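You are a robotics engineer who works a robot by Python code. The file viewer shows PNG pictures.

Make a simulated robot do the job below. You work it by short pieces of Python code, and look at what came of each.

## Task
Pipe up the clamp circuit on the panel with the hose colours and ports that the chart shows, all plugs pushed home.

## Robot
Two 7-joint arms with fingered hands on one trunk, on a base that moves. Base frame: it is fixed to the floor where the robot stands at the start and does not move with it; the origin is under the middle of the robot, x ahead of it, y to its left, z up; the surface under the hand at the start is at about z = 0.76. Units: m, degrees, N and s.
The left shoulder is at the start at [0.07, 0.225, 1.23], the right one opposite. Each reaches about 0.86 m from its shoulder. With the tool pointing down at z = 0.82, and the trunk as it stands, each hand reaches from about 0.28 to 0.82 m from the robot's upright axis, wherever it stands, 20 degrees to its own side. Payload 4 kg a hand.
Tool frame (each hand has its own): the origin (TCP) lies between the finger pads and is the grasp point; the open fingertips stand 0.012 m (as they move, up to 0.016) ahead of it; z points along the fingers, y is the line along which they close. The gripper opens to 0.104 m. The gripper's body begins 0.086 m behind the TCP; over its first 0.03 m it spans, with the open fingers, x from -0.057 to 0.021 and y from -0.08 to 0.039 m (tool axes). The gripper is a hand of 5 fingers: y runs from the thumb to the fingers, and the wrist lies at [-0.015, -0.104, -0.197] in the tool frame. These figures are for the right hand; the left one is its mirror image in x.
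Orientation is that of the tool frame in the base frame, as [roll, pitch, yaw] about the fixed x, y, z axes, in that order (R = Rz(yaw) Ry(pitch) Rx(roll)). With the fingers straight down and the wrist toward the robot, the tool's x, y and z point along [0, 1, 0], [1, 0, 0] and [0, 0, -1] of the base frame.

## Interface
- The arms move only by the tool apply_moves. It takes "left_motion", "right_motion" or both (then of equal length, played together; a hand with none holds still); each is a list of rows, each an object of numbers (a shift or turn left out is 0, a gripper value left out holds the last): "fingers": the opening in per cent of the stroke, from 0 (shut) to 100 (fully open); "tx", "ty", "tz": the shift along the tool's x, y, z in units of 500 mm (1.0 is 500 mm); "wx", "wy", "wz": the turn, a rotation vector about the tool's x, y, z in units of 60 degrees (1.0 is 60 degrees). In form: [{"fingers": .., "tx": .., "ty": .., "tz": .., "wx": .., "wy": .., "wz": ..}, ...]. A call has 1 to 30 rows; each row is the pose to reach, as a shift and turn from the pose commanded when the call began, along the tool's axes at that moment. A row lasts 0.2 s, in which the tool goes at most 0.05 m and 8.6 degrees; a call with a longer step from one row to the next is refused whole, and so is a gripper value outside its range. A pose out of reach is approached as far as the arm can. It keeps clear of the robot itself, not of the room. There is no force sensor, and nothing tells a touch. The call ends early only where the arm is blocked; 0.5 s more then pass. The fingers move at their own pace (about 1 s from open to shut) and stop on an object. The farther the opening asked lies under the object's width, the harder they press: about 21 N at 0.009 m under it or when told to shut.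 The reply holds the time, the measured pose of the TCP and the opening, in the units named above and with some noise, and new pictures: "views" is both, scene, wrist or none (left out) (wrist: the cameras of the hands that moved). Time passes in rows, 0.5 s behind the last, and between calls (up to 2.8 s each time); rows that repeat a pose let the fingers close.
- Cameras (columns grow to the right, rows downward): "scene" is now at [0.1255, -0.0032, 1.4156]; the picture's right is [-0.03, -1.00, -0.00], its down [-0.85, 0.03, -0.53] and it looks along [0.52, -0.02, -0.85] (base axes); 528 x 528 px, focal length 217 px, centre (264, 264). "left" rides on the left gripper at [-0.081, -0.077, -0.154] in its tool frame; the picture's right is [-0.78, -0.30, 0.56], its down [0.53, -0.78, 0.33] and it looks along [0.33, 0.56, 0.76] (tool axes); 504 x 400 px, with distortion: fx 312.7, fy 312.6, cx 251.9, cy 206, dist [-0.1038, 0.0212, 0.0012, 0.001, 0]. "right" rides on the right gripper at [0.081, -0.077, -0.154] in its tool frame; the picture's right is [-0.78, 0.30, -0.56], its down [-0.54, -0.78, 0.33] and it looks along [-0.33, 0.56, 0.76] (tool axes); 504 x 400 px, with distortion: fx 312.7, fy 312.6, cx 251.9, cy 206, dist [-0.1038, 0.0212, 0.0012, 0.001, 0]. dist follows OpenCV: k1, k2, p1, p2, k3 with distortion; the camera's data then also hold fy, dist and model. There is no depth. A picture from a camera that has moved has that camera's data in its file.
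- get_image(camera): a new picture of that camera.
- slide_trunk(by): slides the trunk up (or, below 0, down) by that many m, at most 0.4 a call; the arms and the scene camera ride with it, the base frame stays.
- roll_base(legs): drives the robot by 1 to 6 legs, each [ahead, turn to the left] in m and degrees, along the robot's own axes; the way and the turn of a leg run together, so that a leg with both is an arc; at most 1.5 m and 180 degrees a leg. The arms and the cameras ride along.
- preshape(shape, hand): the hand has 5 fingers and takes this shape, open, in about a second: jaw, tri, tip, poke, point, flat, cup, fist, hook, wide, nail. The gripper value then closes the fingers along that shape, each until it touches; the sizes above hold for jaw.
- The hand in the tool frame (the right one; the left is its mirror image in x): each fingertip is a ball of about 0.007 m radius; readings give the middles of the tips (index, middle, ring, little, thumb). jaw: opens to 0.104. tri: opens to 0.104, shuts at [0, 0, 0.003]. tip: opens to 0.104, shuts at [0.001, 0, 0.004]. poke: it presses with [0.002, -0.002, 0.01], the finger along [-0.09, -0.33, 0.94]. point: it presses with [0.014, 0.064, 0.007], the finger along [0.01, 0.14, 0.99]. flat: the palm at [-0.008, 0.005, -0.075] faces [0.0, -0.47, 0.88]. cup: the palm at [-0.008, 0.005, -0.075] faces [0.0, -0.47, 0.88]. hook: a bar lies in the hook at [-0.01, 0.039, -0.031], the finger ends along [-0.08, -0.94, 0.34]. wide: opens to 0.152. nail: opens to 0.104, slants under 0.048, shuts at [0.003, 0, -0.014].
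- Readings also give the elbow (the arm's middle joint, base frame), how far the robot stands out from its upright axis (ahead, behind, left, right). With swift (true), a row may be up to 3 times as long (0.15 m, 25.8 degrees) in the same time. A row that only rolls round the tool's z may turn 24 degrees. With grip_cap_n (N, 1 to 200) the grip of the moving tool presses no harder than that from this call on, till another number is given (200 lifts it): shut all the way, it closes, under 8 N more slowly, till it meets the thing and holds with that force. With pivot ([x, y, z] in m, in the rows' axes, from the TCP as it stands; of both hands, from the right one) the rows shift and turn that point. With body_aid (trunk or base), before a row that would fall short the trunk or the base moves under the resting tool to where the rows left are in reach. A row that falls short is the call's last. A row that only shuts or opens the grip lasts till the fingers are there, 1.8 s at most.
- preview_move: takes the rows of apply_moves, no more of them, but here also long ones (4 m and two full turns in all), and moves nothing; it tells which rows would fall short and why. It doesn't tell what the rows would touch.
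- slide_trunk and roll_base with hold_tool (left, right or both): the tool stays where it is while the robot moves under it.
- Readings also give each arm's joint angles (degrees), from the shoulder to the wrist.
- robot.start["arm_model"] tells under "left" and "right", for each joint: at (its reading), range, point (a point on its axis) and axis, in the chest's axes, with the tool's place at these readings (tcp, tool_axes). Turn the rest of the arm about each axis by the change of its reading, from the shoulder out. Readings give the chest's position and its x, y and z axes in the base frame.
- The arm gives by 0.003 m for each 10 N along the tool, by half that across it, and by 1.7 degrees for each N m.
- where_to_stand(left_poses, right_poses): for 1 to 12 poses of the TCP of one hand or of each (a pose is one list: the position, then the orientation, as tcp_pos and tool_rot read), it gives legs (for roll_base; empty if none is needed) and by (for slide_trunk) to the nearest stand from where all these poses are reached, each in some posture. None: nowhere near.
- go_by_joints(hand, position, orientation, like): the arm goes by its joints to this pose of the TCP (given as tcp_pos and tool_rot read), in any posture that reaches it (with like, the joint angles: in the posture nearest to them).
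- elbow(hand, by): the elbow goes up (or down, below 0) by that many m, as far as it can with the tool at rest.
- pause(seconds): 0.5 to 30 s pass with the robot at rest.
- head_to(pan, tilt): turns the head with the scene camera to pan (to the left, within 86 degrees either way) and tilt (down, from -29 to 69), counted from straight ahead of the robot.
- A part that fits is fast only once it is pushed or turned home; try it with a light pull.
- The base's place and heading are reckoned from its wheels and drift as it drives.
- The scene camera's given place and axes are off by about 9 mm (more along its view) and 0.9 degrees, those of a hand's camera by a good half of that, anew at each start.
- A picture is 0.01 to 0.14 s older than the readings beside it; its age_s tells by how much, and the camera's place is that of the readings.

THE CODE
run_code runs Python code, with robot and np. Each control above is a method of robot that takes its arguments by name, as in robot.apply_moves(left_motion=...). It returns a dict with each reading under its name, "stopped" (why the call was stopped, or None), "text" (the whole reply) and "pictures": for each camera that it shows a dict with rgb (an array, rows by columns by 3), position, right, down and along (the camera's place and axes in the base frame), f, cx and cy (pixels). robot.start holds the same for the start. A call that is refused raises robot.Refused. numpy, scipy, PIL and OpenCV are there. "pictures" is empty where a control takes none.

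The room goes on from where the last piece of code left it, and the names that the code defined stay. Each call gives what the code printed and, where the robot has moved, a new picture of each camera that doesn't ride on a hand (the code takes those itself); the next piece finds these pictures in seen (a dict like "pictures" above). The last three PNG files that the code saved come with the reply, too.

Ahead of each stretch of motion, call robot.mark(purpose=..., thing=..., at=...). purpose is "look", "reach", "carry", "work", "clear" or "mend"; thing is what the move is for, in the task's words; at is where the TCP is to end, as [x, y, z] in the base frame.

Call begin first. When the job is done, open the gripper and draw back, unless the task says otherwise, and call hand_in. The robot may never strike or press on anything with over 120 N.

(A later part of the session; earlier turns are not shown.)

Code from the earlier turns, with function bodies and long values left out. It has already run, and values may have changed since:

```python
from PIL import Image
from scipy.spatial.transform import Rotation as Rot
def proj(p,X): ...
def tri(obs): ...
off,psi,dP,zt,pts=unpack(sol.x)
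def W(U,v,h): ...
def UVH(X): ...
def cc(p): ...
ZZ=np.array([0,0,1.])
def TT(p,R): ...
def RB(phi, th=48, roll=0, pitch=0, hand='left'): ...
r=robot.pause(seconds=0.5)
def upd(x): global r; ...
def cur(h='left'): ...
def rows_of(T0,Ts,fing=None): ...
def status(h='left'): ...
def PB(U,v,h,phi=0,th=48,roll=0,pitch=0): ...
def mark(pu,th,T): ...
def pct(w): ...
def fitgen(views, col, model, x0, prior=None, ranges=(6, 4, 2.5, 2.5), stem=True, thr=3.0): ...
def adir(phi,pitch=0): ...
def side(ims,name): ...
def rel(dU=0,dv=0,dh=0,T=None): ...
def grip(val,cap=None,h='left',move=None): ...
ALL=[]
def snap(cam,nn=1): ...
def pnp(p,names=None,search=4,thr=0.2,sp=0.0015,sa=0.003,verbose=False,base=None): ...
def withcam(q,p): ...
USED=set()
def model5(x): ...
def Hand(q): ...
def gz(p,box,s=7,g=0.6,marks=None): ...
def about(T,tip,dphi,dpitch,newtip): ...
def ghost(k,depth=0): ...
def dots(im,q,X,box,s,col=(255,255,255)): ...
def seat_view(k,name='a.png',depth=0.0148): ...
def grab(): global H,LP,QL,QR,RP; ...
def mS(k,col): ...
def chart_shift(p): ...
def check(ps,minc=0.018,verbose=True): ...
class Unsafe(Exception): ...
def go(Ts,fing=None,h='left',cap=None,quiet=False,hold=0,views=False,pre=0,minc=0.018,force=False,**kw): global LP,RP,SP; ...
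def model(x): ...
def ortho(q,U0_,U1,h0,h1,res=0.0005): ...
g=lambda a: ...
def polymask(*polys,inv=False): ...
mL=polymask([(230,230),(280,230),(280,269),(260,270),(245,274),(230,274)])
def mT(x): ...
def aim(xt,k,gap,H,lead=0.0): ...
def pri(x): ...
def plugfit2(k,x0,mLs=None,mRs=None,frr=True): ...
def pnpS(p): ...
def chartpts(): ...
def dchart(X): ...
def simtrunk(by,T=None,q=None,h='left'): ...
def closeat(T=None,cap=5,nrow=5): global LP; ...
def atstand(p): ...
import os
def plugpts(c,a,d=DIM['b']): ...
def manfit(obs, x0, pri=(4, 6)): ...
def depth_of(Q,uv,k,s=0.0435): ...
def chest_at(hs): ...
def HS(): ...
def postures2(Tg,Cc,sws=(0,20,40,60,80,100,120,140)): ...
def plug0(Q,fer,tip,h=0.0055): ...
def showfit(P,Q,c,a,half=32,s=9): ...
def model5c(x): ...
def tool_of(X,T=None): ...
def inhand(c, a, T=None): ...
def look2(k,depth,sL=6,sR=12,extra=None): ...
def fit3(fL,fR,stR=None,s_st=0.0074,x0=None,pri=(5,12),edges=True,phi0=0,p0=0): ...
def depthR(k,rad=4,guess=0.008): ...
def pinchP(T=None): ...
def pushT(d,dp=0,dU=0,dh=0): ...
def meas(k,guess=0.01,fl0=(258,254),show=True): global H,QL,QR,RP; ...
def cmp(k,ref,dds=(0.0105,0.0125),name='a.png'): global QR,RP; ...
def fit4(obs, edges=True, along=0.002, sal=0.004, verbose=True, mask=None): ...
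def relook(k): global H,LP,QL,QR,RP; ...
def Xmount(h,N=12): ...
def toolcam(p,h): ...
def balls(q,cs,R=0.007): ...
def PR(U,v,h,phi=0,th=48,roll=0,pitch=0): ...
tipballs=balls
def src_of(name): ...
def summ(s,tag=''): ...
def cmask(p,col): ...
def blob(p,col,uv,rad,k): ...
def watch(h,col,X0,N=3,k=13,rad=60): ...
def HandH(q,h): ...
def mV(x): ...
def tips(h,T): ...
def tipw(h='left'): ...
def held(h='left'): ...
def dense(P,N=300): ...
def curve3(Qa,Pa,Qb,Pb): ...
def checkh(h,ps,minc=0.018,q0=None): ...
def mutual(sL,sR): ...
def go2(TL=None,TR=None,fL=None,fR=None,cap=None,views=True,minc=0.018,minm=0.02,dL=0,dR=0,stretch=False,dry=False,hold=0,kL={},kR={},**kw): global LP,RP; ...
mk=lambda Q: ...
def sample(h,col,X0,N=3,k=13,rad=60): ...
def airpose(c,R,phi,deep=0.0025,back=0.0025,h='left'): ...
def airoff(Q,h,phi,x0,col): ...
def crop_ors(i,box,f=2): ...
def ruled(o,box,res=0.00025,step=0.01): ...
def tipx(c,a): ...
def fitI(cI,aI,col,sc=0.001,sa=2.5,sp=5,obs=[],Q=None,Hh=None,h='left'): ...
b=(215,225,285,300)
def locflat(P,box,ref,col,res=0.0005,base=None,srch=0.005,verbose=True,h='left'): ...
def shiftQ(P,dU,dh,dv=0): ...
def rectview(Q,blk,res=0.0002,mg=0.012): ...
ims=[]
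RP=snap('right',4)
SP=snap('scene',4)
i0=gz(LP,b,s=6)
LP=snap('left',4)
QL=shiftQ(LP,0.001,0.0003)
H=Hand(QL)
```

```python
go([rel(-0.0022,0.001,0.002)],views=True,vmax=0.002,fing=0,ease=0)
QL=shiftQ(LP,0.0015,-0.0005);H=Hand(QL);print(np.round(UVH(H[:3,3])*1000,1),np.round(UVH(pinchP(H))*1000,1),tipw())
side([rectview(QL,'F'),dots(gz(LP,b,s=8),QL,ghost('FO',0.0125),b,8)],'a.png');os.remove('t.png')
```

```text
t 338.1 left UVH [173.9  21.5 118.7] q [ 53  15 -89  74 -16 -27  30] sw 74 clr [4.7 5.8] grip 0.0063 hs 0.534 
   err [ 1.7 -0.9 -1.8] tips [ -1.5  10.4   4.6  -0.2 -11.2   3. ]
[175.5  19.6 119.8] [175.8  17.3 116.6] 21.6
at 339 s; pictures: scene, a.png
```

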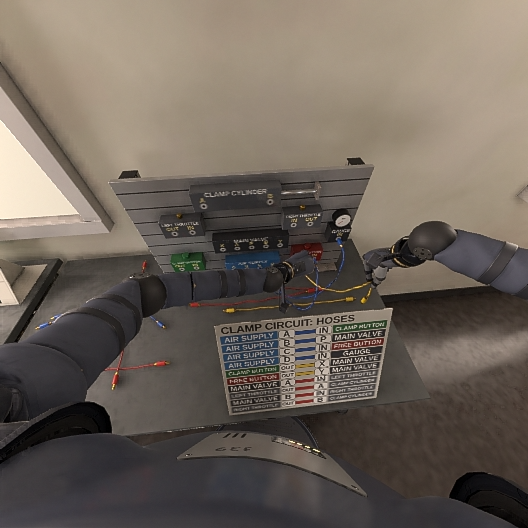

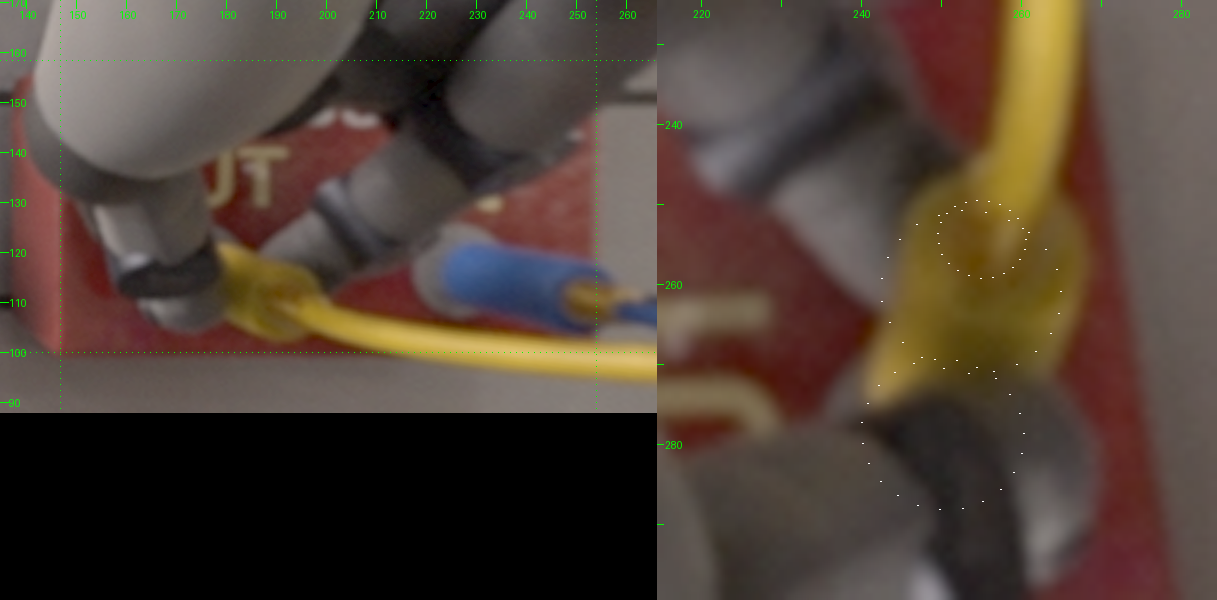

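```python
go([rel(-0.002,-0.0015,0.002)],views=True,vmax=0.002,fing=0,ease=0)
QL=shiftQ(LP,0.0015,-0.0005);H=Hand(QL);print(np.round(UVH(H[:3,3])*1000,1),np.round(UVH(pinchP(H))*1000,1),tipw())
ims=[rectview(QL,'F'),dots(gz(LP,b,s=8),QL,ghost('FO',0.0125),b,8)];side(ims,'a.png')
mark('work','light pull on the yellow plug in FREE BUTTON OUT',rel(0,0.004,0))
go([rel(0.001,0.0125,-0.002)],views=True,vmax=0.005,cap=6,fing=0)
QL=shiftQ(LP,0.0015,-0.0005);H=Hand(QL);print(np.round(UVH(H[:3,3])*1000,1),np.round(UVH(pinchP(H))*1000,1),tipw())
ims=[rectview(QL,'F'),dots(gz(LP,b,s=8),QL,ghost('FO',0.0125),b,8)];side(ims,'b.png');os.remove('t.png')
```

```text
t 339.6 left UVH [173.   19.9 121.5] q [ 53  16 -89  75 -16 -27  30] sw 75 clr [4.9 5.8] grip 0.0064 hs 0.534 
   err [ 1.1 -0.2  0.8] tips [ -1.5  10.4   4.6  -0.2 -11.2   3. ]
[173.5  19.6 121. ] [173.7  17.3 117.8] 21.6
t 340.9 left UVH [170.7  23.5 120.7] q [ 52  16 -88  76 -17 -28  29] sw 74 clr [4.5 6.2] grip 0.0057 hs 0.533 
   err [-3.3 -8.8  1.2] tips [ -1.1  11.5   4.8   2.7 -10.    2.5]
[172.   22.4 121.8] [173.1  19.1 120.2] 21.5
at 341 s; pictures: scene, a.png, b.png
```

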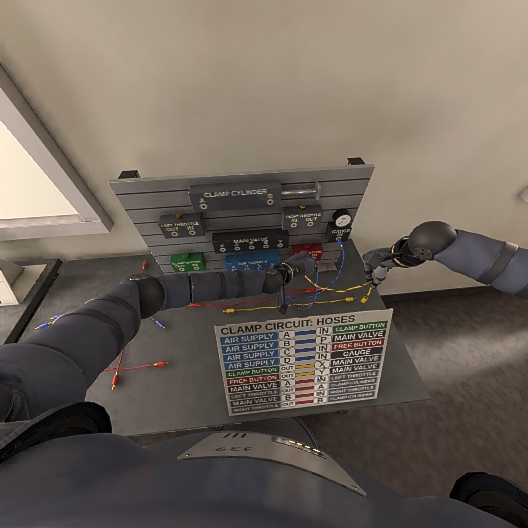

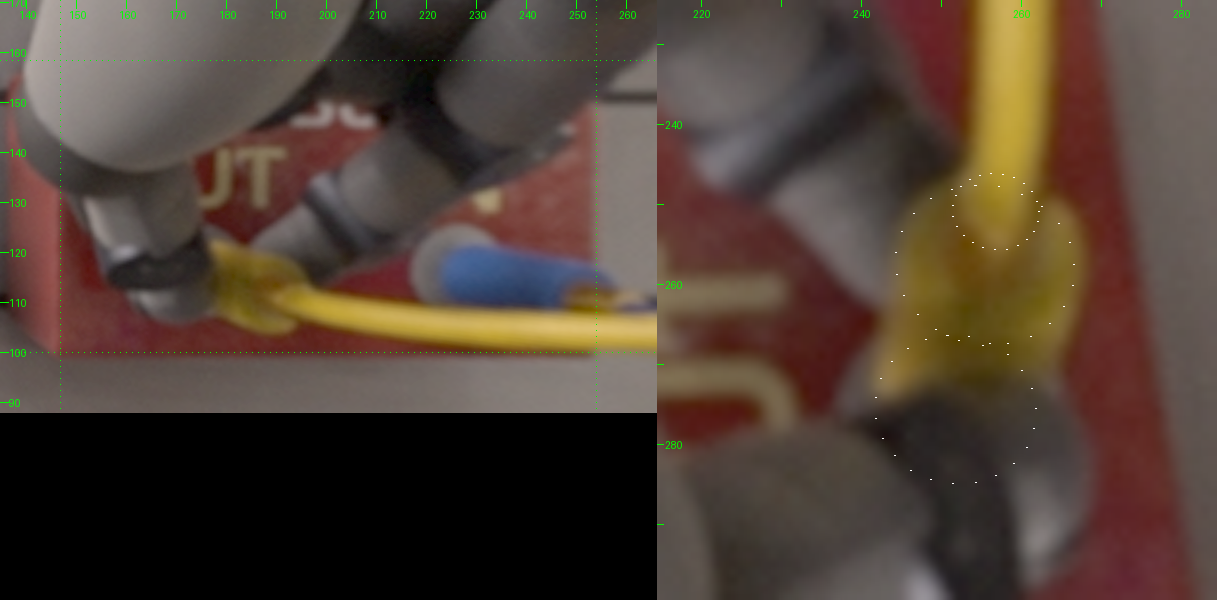

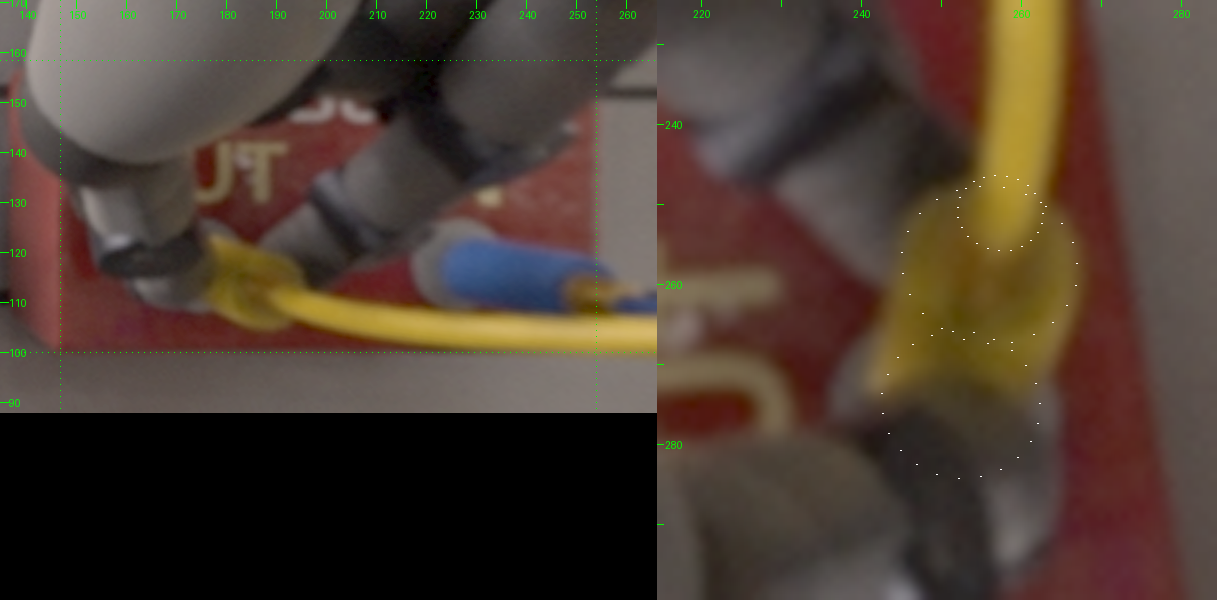

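```python
USED.add('FO')
mark('clear','yellow plug in FREE BUTTON OUT',rel(-0.005,0.02,0.03))
grip(pct(0.026),cap=5)
PHI=50;a0=adir(PHI);Rl=RB(PHI,48,0,-87)
Lw=[rel(-0.006,0.018,0.03),PB(0.125,0.085,0.19,15,48,5,-40),TT(W(0.105,0.095,0.225),Rl)]
Rw=[PR(0.30,0.18,0.29,-50,8,-10),PR(0.25,0.16,0.335,0,15,0),PR(0.205,0.15,0.345,35,20,0)]
sL,sR=go2(Lw,Rw,dry=True,wmax=7,dR=3)
```

```text
t 342.4 left UVH [170.5  24.3 120.6] q [ 52  16 -88  76 -17 -29  29] sw 74 clr [4.4 6.3] grip 0.0273 hs 0.533 
[0.0006, 0.0203, 0.0042] [0.0006, -0.0199, 0.0036]
L n 22 ok True margin [ 97  40  52  52  78  75 140] clr [1.8 3.2] sw [74, 81, 87, 86, 83, 81, 80, 80] 80 q [ 65  35 -82  90  86 -33  32] dqmax 11
R n 22 ok True margin [87 64 57 33 43 32 71] clr [ 8.2 10.8] sw [91, 90, 89, 87, 85, 82, 80, 78] 78 q [  80   41  -75   86  121  -83 -101] dqmax 9
mutual 0.112 at 21/22 end 0.112
at 342 s; pictures: scene
```

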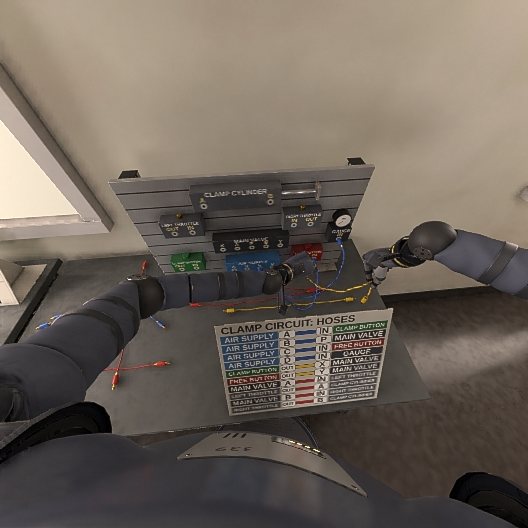

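```python
Lw=[rel(-0.006,0.016,0.03),PB(0.125,0.08,0.18,15,48,5,-42),TT(W(0.10,0.095,0.205),Rl)]
Rw=[PR(0.30,0.18,0.28,-50,8,-10),PR(0.25,0.16,0.32,0,15,0),PR(0.205,0.15,0.33,35,20,0)]
mark('reach','other plug of the yellow hose',TT(W(0.17,0.12,0.19),Rl))
go2(Lw,Rw,wmax=7,dR=3,minc=0.015,ease=3)
LP=snap('left',1);SP=snap('scene',1)
side([Image.fromarray(g(LP['rgb'])).resize((756,600)),Image.fromarray(g(RP['rgb'])).resize((756,600))],'a.png')
```

```text
t 347.5 left UVH [ 98.5  96.8 204. ] q [ 65  36 -86  89  88 -29  30] sw 84 clr [16.   3.6] grip 0.0259 hs 0.532 
   err [-1.5  1.8 -1. ] tipw 40.5
t 347.5 right UVH [204.3 149.3 327.6] q [  79   40  -76   86  120  -82 -101] sw 79 clr [15.8 10.9] grip 0.0 hs 0.532 
   err [-0.7 -0.7 -2.4] tipw 6.4
at 349 s; pictures: scene, a.png
```

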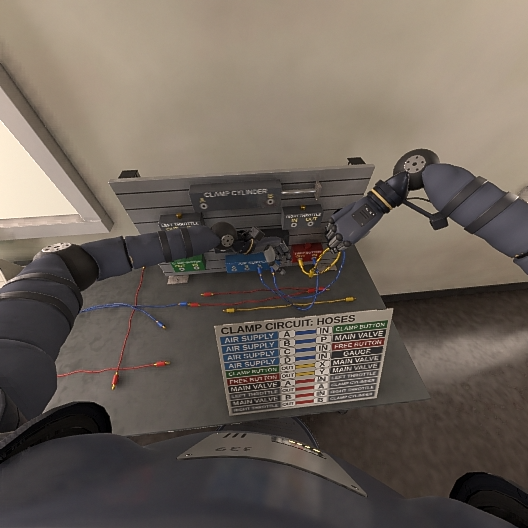

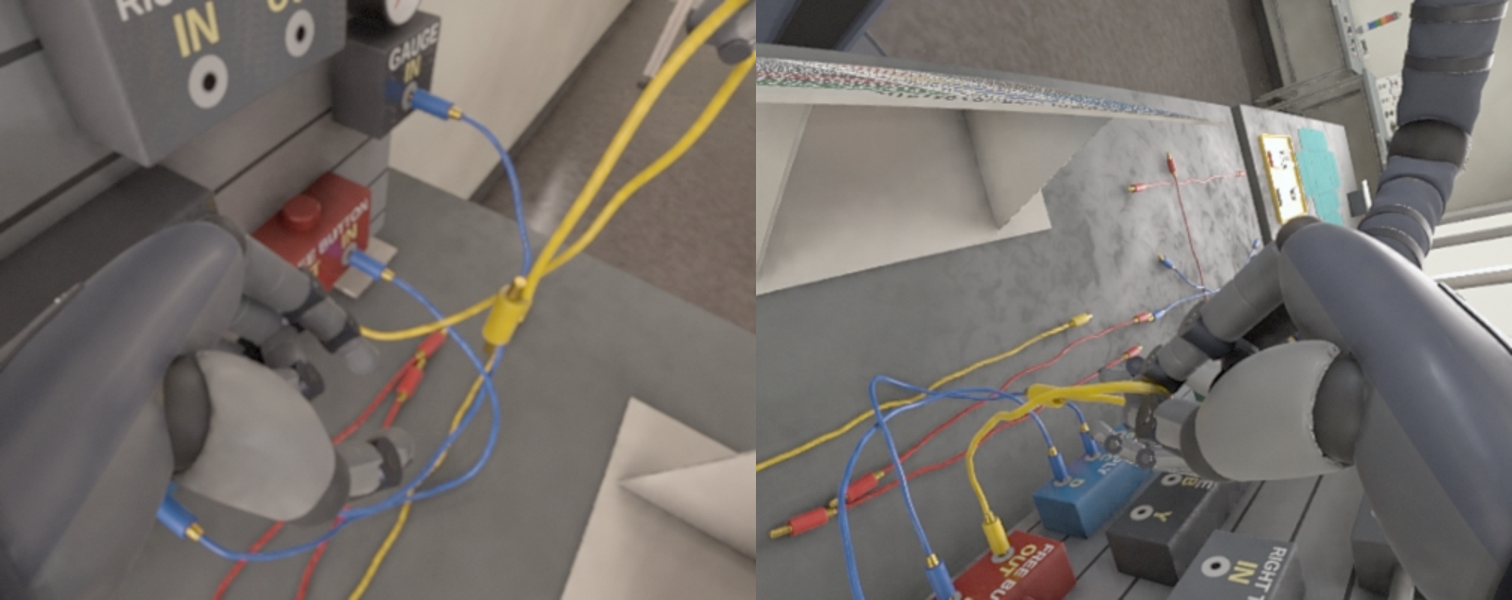

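```python
upd(robot.pause(seconds=3))
LP=snap('left',1);RP=snap('right',1);SP=snap('scene',2);QL=pnp(LP,verbose=True);QR=pnp(RP,verbose=True);QS=cc(SP)
side([gz(LP,(230,100,430,260),s=4),gz(RP,(130,230,290,380),s=5),gz(SP,(290,235,350,295),s=11)],'a.png');os.remove('t.png')
```

```text
pnp left ['RI', 'RO'] shift mm [1.4 1.2 0.6] deg [ 0.05  0.07 -0.07] rms 0.07
pnp right ['RI', 'MY'] shift mm [ 0.  -0.2  1.4] deg [ 0.01  0.06 -0.03] rms 0.05
at 355 s; pictures: scene
```

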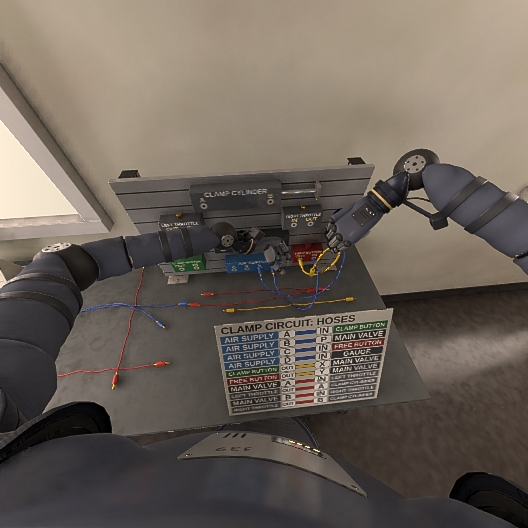

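View /tmp/a.png

```text
The path /tmp/a.png does not exist. Please provide a valid path.
```

```python
print(os.getcwd())
side([gz(LP,(230,100,430,260),s=4),gz(RP,(130,230,290,380),s=5),gz(SP,(290,235,350,295),s=11)],'c.png');os.remove('t.png')
```

```text
/workdir/runs/start0
at 355 s; pictures: none, as the robot has not moved
```

```python
side([gz(LP,(250,100,410,260),s=4),gz(RP,(140,235,270,375),s=5),gz(SP,(295,240,345,290),s=12)],'a.png');os.remove('t.png')
```

```text
at 355 s; pictures: a.png
```

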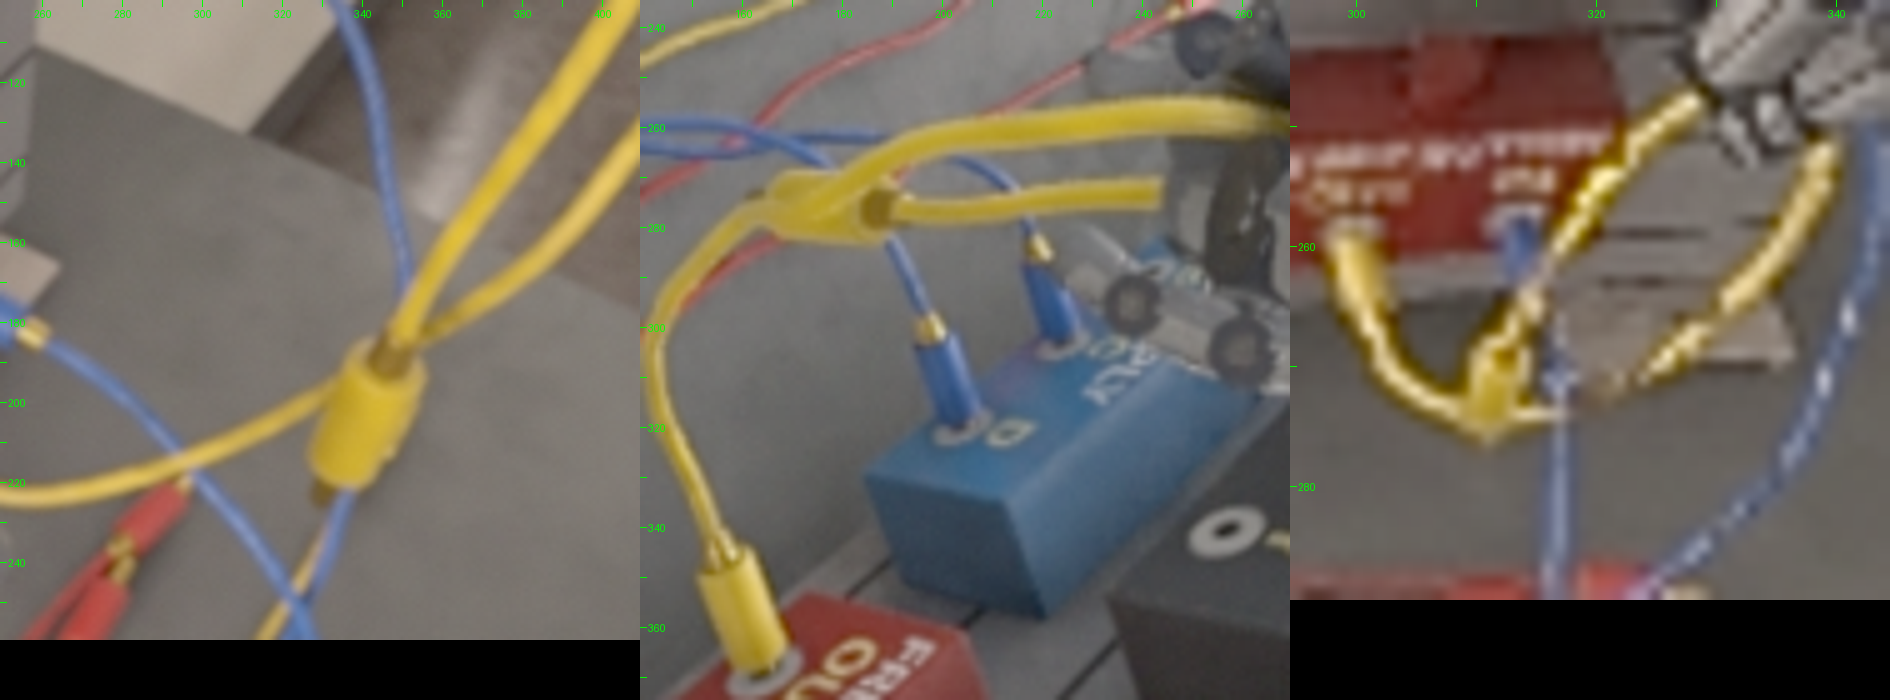

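```python
Fp,e=tri([(QL,(346.5,189)),(QR,(187,276.3))]);print('ferrule',np.round(UVH(Fp)*1000,1),np.round(e,4))
Tp,e=tri([(QL,(329.5,223.5)),(QR,(162,275))]);print('tip',np.round(UVH(Tp)*1000,1),np.round(e,4),np.linalg.norm(Tp-Fp))
sL_=[(250,223.5),(275,221),(300,213),(325,201),(360,181),(380,168),(395,152),(408,133)]
sR_=[(157,346),(150,330),(143.5,312),(143,302),(149,290),(160,278),(176,276),(190,265),(210,259),(240,257),(265,258)]
for p_,o in zip(sL_,curve3(QL,sL_,QR,sR_)): print(p_,o)
av=(Tp-Fp)/np.linalg.norm(Tp-Fp);x0=np.r_[UVH(Fp+av*0.0165),0,0]
o=fitgen([(QL,None,None),(QR,None,None)],'y',mV,x0,prior=lambda x:np.r_[x[3]/12,x[4]/12,(proj(QL,mV(x)[0]-mV(x)[1]*0.0165)-(346.5,189))/0.7,(proj(QR,mV(x)[0]-mV(x)[1]*0.0165)-(187,276.3))/0.7],stem=False);xv=o[0];print(xv,o[2])
c,a,d=mV(xv);side([showfit(LP,QL,c,a,half=32,s=8),showfit(RP,QR,c,a,half=26,s=10)],'a.png')
```

```text
ferrule [175.5 125.  218.9] [0.0002 0.0002]
tip [173.9 124.6 179.2] [0.0001 0.0001] 0.03972674410937571
(250, 223.5) [array([175.,  57., 119.])]
(275, 221) [array([182.,  78., 133.])]
(300, 213) [array([190.,  97., 152.]), array([114., 115., 255.])]
(325, 201) [array([196., 112., 174.]), array([128., 122., 254.])]
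(360, 181) [array([202., 130., 205.]), array([150., 131., 254.])]
(380, 168) [array([188., 138., 236.]), array([166., 137., 255.])]
(395, 152) [array([196., 141., 246.]), array([173., 140., 263.])]
(408, 133) [array([224., 144., 244.]), array([213., 143., 251.]), array([208., 143., 254.]), array([175., 142., 275.])]
[ 0.1757  0.1256  0.2038 -6.02   -0.1571] 0.9207695458361261
at 355 s; pictures: a.png
```

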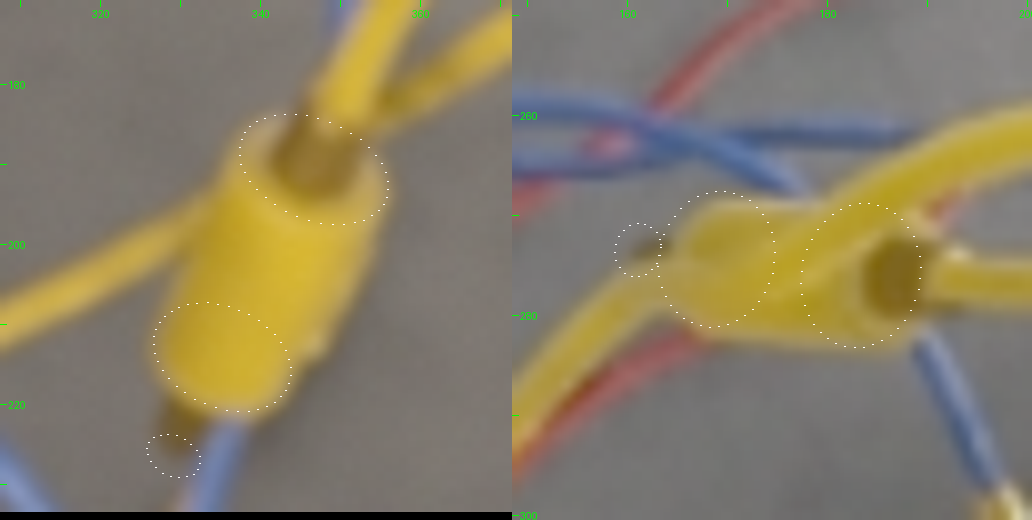

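```python
Xm=W(0.1752,0.1251,0.2032);H=Hand(QL);dcor=cur()[:3,3]-H[:3,3]
Rl=RB(PHI,48,0,-88);Tg=airpose(Xm+dcor,Rl,PHI,deep=0.0018,back=0.003)
Tso=Tg.copy();Tso[:3,3]+=a0*0.03
go2([Tso,Tg],None,vmax=0.018,minm=0.01)
o2,ps2=sample('left','y',Xm,N=2);print(o2)
LP=ps2[-1];QL=pnp(LP,verbose=True);H=Hand(QL);RP=snap('right',2);QR=pnp(RP)
ims=[];b=(210,215,300,315)
for p in ps2:
    Q=withcam(QL,p);c,a,dd=airoff(Q,'left',PHI,np.r_[UVH(Xm),0,0],'y');ims.append(dots(gz(p,b,s=6),Q,np.vstack([plugpts(c,a),tipballs(Q,tips('left',H))]),b,6))
side(ims+[showfit(RP,QR,c,a,half=30,s=9)],'a.png')
```

```text
t 357.2 left UVH [175.  123.8 207. ] q [ 66  26 -88  86  77 -28  45] sw 82 clr [13.9  6. ] grip 0.0259 hs 0.534 
   err [ 0.8  0.3 -0.8] tipw 40.5
[array([245.3, 266.6]), array([245.1, 266.4])]
pnp left ['RO'] shift mm [1.2 0.5 0.9] deg [-0.03  0.05  0.01] rms 0.01
fit [ 0.1771  0.124   0.2028  3.2017 -2.5317] deep 0.9 right 1.1 ahead 2.3
fit [ 0.1773  0.1238  0.2029  3.8184 -3.0241] deep 0.9 right 1.4 ahead 2.3
at 358 s; pictures: scene, a.png
```

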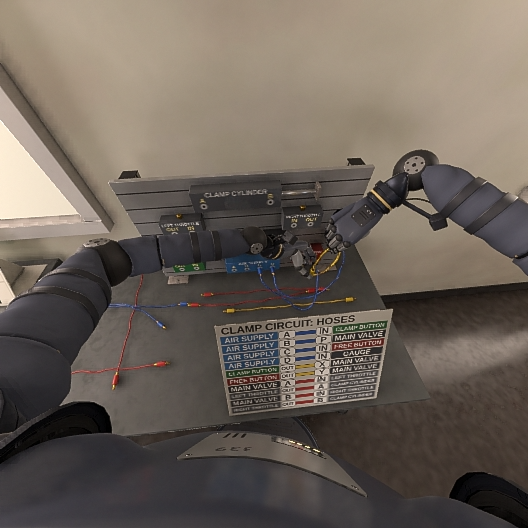

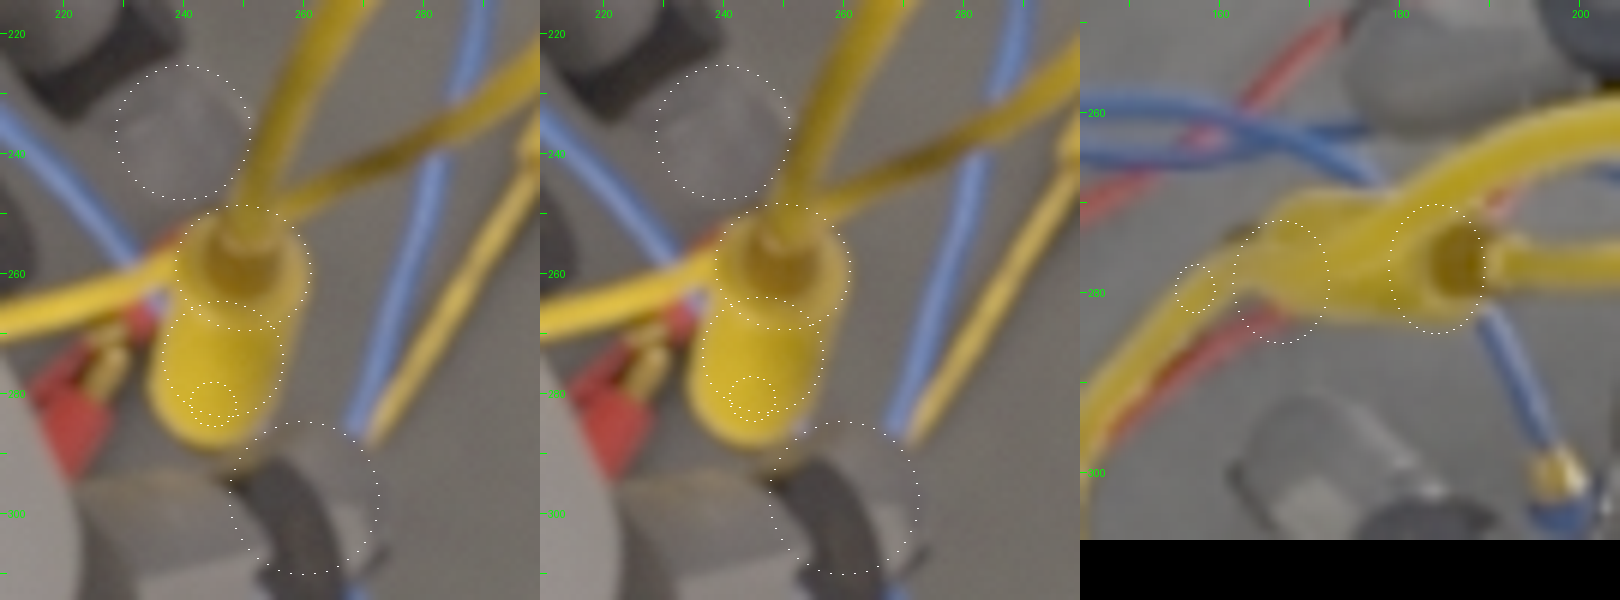

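```python
def airoff(Q,h,phi,x0,col,mask=None,extra=None,sh=0.001):
    o=fitgen([(Q,mask,None)],col,mV,x0,prior=lambda x:np.r_[(x[2]-x0[2])/sh,(x[3]-x0[3])/4,(x[4]-x0[4])/4],stem=False,ranges=(4,3,2,2));c,a,d=mV(o[0])
    Hh=HandH(Q,h);P=Hh[:3,3]+Hh[:3,:3]@np.array([0,-0.0004,0.0037]);a0=adir(phi);dd=c-P
    print('fit',o[0].round(4),'rms %.2f'%o[2],'deep %.1f right %.1f ahead %.1f'%(dd@a0*1000,dd@np.cross(a0,ZZ)*1000,-dd[2]*1000));return c,a,dd
c,a,dd=airoff(QL,'left',PHI,np.r_[UVH(Xm),-2,0],'y');i0=dots(gz(LP,b,s=6),QL,plugpts(c,a),b,6)
rt=np.cross(a0,ZZ);T=cur().copy();T[:3,3]+=a0*(dd@a0-0.0017)+rt*(dd@rt+0.001)+ZZ*(dd[2]+0.0025);print(np.round((T[:3,3]-cur()[:3,3])*1000,1))
if np.linalg.norm(T[:3,3]-cur()[:3,3])<0.004:
    upd(robot.apply_moves(left_motion=rows_of(cur(),[T]*7,[pct(0.022),pct(0.017),pct(0.012),pct(0.007),0,0,0]),grip_cap_n=5,views='wrist'));status();print(tipw(),np.array(r['left_fingertips'])[[0,4]])
    LP=dict(r['pictures']['left'],cam='left',t=r['time']);ALL.append(LP);QL=pnp(LP);H=Hand(QL);RP=snap('right',2);QR=pnp(RP)
    c,a,dd=airoff(QL,'left',PHI,np.r_[UVH(c+T[:3,3]*0),-2,0],'y',mask=mL)
side([i0,dots(gz(LP,b,s=6),QL,np.vstack([plugpts(c,a),tipballs(QL,tips('left',H))]),b,6),showfit(RP,QR,c,a,half=30,s=9)],'a.png')
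```

```text
fit [ 0.1761  0.124   0.2016 -5.6843 -0.6794] rms 0.34 deep 1.6 right 0.5 ahead 3.6
[ 0.9 -1.2 -1.1]
t 360.6 left UVH [175.2 123.2 207.7] q [ 66  25 -88  86  77 -28  44] sw 82 clr [13.9  5.9] grip 0.0127 hs 0.534 
25.7 [[-0.0015  0.0123  0.0041]
 [ 0.0002 -0.0134  0.002 ]]
fit [ 0.1796  0.1225  0.2015  1.2678 -1.5241] rms 0.52 deep -0.4 right 2.6 ahead 3.4
at 361 s; pictures: scene, a.png
```

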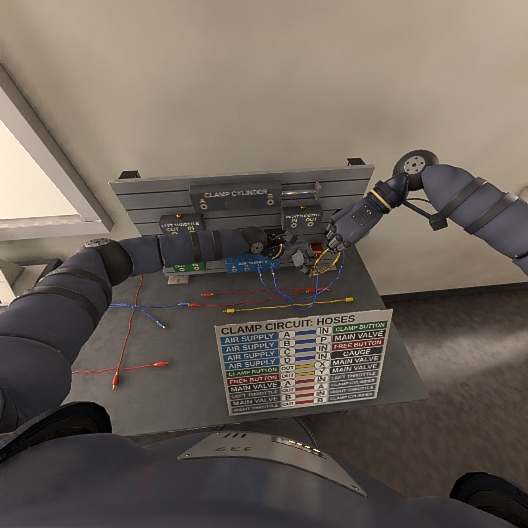

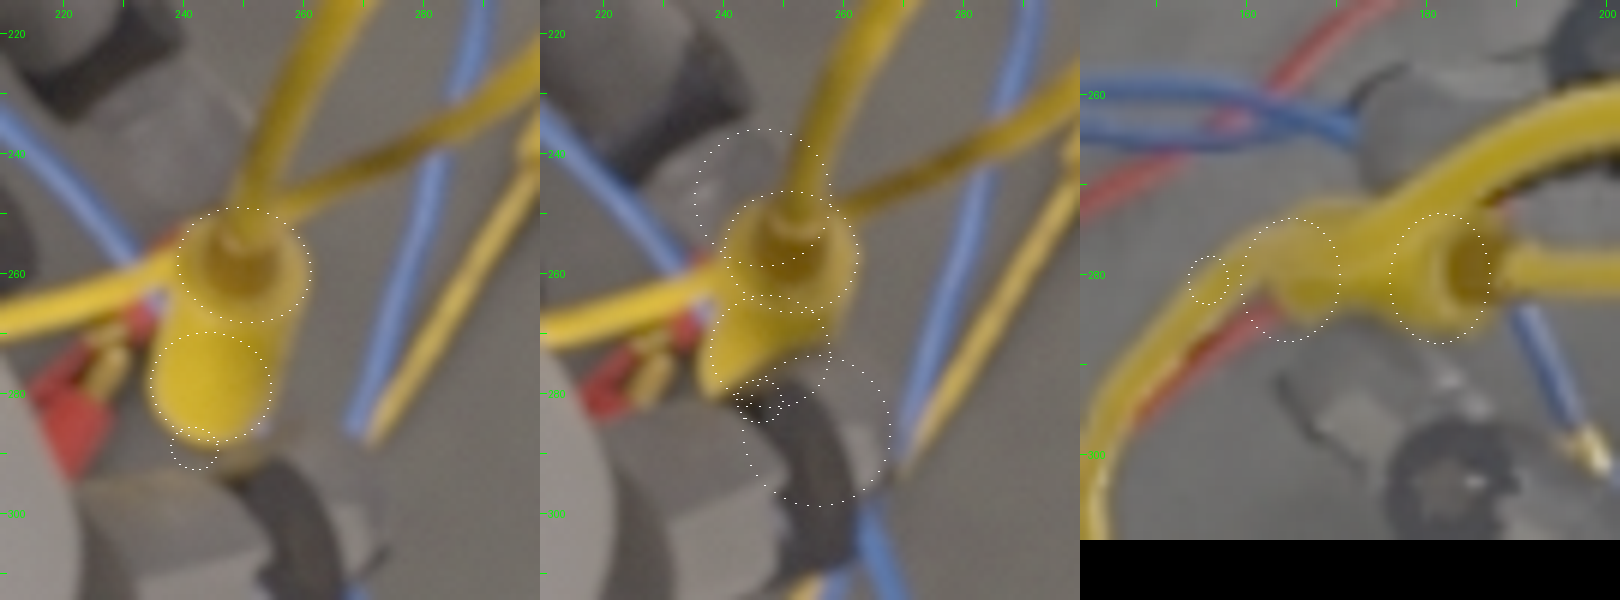

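```python
Rpark=Rot.from_euler('xyz',[151,-41.2,119.9],degrees=True).as_matrix()
Pg=LP;Qg=QL
upd(robot.apply_moves(left_motion=rows_of(cur(),[cur()]*3,0),right_motion=rows_of(cur('right'),[cur('right')]*3,[pct(0.012),pct(0.025),pct(0.035)]),grip_cap_n=5));print(tipw(),r['left_grip_width'])
Rw=[rel(0.015,0.012,0.045,cur('right')),PR(0.31,0.17,0.36,10,35,0,-10),TT(W(0.39,0.16,0.25),Rpark)]
Lw=[PB(0.135,0.10,0.21,20,48,0,-55),PB(0.10,0.062,0.208,2,48,12,-15),PB(0.096,0.054,0.204,0,48,18,-2)]
sL,sR=go2(Lw,Rw,dry=True,wmax=7.5,dL=5)
mark('carry','yellow hose plug to MAIN VALVE Y',Lw[-1])
go2(Lw,Rw,wmax=7.5,dL=5,minm=0.01,minc=0.015)
relook('MY');COL='y'
side([Image.fromarray(g(LP['rgb'])).resize((756,600)),Image.fromarray(g(RP['rgb'])).resize((756,600))],'b.png')
side(look2('MY',-0.022),'a.png')
```

```text
23.5 0.0127
UNSAFE left n 21 ok True margin [ 92  46  48  41  81  74 128] clr [1.7 4.6] sw [81, 81, 83, 86, 91, 91, 83] 78 q [ 56  35 -87 102  -9 -32  29] dqmax 13
L n 21 ok True margin [ 92  46  48  41  81  74 128] clr [1.7 4.6] sw [81, 81, 83, 86, 91, 91, 83] 78 q [ 56  35 -87 102  -9 -32  29] dqmax 13
R n 21 ok True margin [89 64 72 48  4 31 71] clr [13.8 11. ] sw [78, 79, 81, 83, 86, 90, 92] 92 q [ 56  59 -73  63 160 -63 -59] dqmax 5
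mutual 0.048 at 0/21 end 0.262
t 367.3 left UVH [ 95.5  53.1 201.9] q [ 55  35 -86 102  -8 -32  28] sw 78 clr [2.5 8.5] grip 0.0113 hs 0.533 
   err [-0.5 -0.9 -2.1] tipw 23.3
t 367.3 right UVH [389.8 158.7 250.1] q [ 46  57 -55  64 148 -66 -53] sw 82 clr [14.  50.9] grip 0.0349 hs 0.533 
   err [-0.2 -1.3  0.1] tipw 48.1
hand [ 96.9  52.6 203.5] pinch [ 98.3  51.2 201.2] ['MB'] tipw 23.3
at 367 s; pictures: scene, b.png, a.png
```

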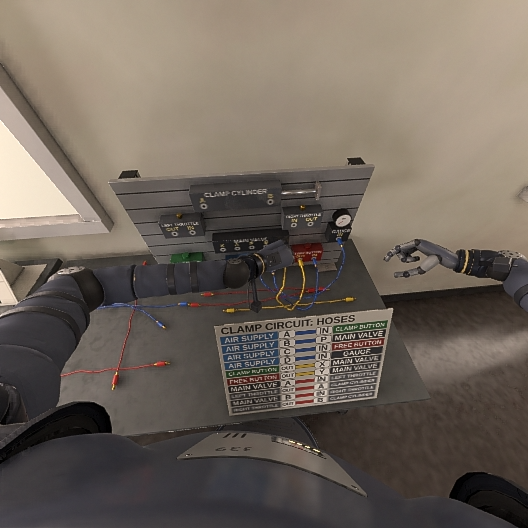

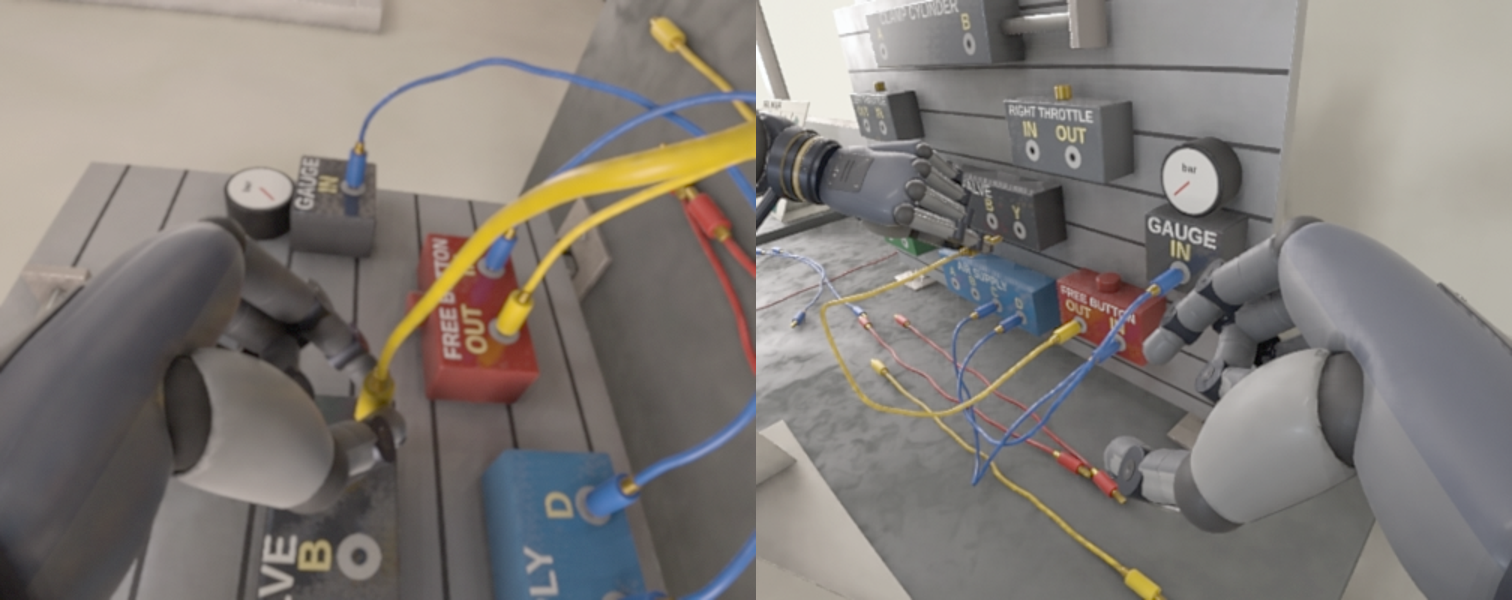

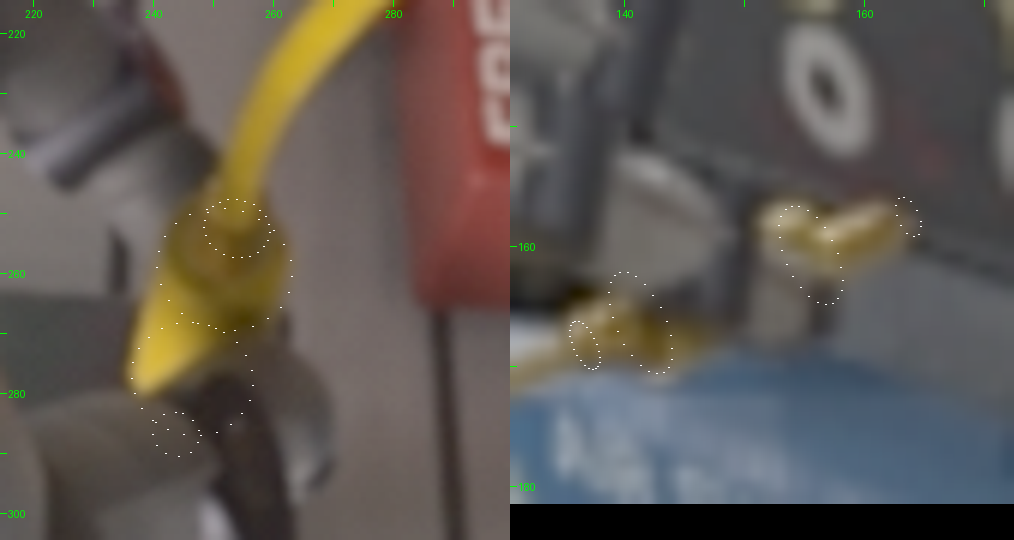

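```python
xm,xe=fit4([(QL,0.0435,(252.3,254.5),0.8),(QR,0.0435,(137.8,167.3),0.5),(QR,0.0068,(159.8,159.2),0.4)],along=0.003)
xt=(xm+xe)/2;c,a,d=mT(xt);print(inhand(c,a,H),np.round(UVH(pts['MY'])*1000,1));i0=look2('MY',-0.022,extra=plugpts(c,a))
T=aim(xt,'MY',0.0035,H)
go([T],views=True,vmax=0.008,wmax=4,minc=0.012)
relook('MY');side(i0,'b.png');side(look2('MY',-0.0035),'a.png')
```

```text
points [ 98.1  23.3 202.2] [-2.2 -0.2] [-0.2 -0.5  0.5  0.1  0.1  0.1 -1.1  0.7 -0.6  0.9  0.1]
edges  [ 97.1  22.9 201.4] [-0.7 -0.6] [ 0.9 -0.3  1.3  0.6  0.1  0.8 -1.7  0.5 -0.4  0.3  0.1]
[ 1.  -1.5  0.8] [ 96.2   0.  201.7]
t 368.6 left UVH [ 96.8  34.2 204.1] q [ 55  34 -85  99  -8 -31  28] sw 78 clr [4.  6.9] grip 0.0113 hs 0.533 
   err [2.  0.6 2.5] tips [ -0.7  12.3   3.4  -1.2 -11.    2.3]
hand [ 96.9  34.3 203.8] pinch [ 98.2  32.8 201.4] ['MB'] tipw 23.3
at 369 s; pictures: scene, b.png, a.png
```

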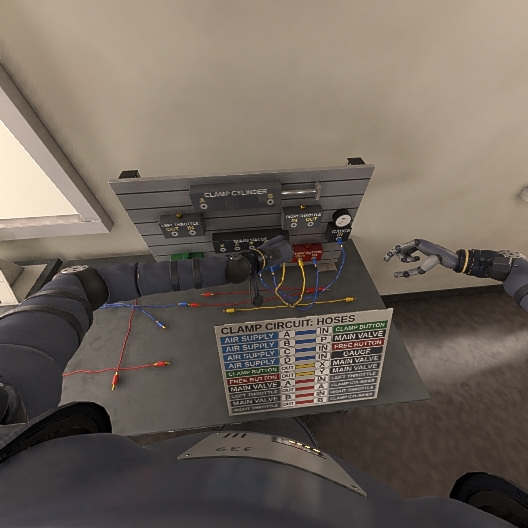

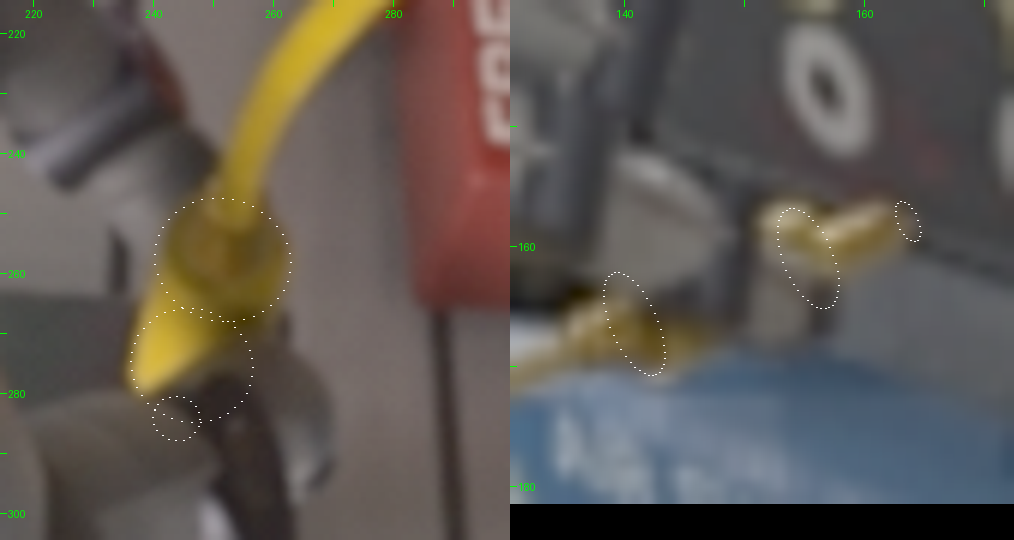

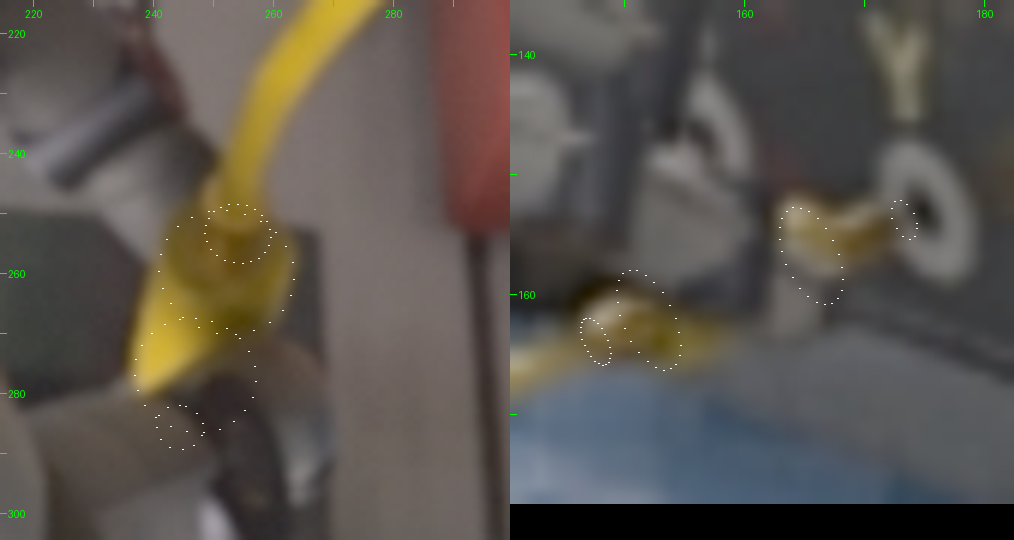

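```python
mark('work','push yellow plug into MAIN VALVE Y',rel(0,-0.017,0))
go([rel(-0.0005,-0.0105,-0.0003)],views=True,vmax=0.004)
relook('MY');side(look2('MY',0.005),'a.png')
```

```text
t 370.0 left UVH [ 96.3  24.7 203.4] q [ 56  34 -85  98  -7 -30  27] sw 78 clr [4.9 5.9] grip 0.0103 hs 0.533 
   err [ 0.   1.  -0.4] tips [ -1.3  11.1   4.   -1.1 -12.5   3.1]
hand [ 96.9  25.  204.1] pinch [ 97.2  23.2 200.7] ['MB'] tipw 23.6
at 370 s; pictures: scene, a.png
```

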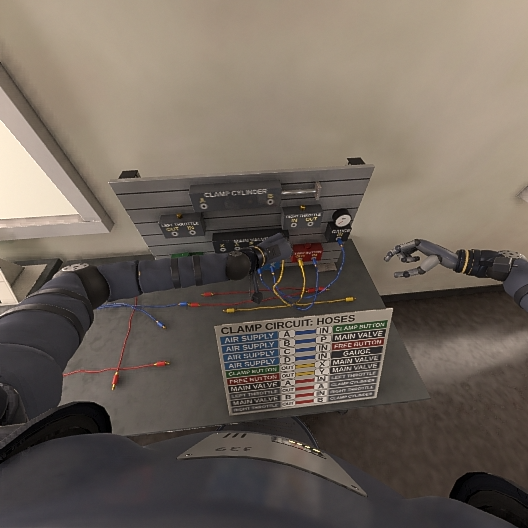

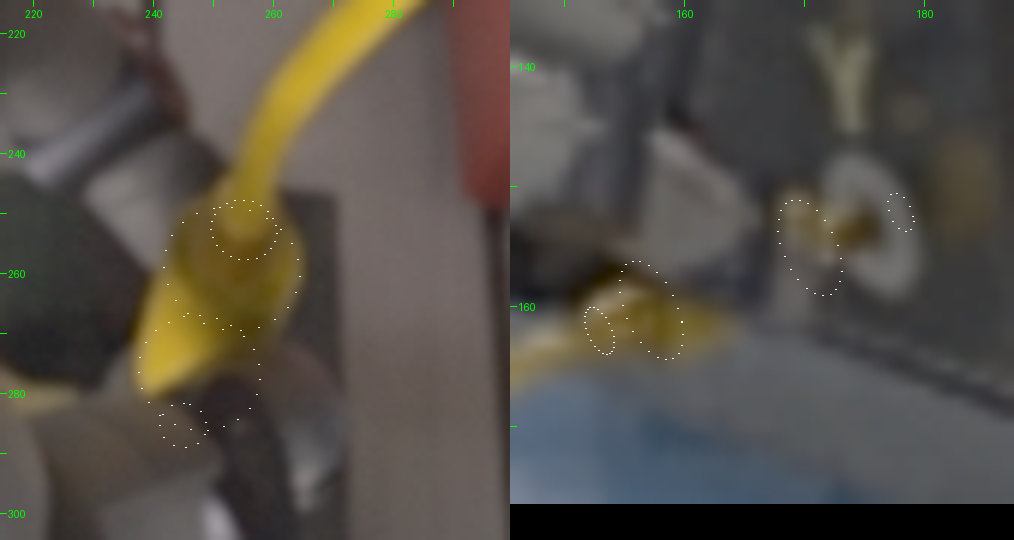

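```python
go([rel(-0.0013,-0.015,-0.0002)],views=True,vmax=0.005,cap=200,fing=0,pre=1)
relook('MY');side(look2('MY',0.0125),'a.png')
```

```text
t 371.7 left UVH [ 95.3  17.8 203.6] q [ 57  33 -85  95  -6 -27  27] sw 79 clr [5.4 5.3] grip 0.011 hs 0.534 
   err [0.3 8.1 0.4] tips [ -1.   10.1   3.6  -2.6 -11.3   2.2]
hand [ 97.2  17.7 203.7] pinch [ 97.6  16.8 200.3] ['MB'] tipw 21.4
at 372 s; pictures: scene, a.png
```

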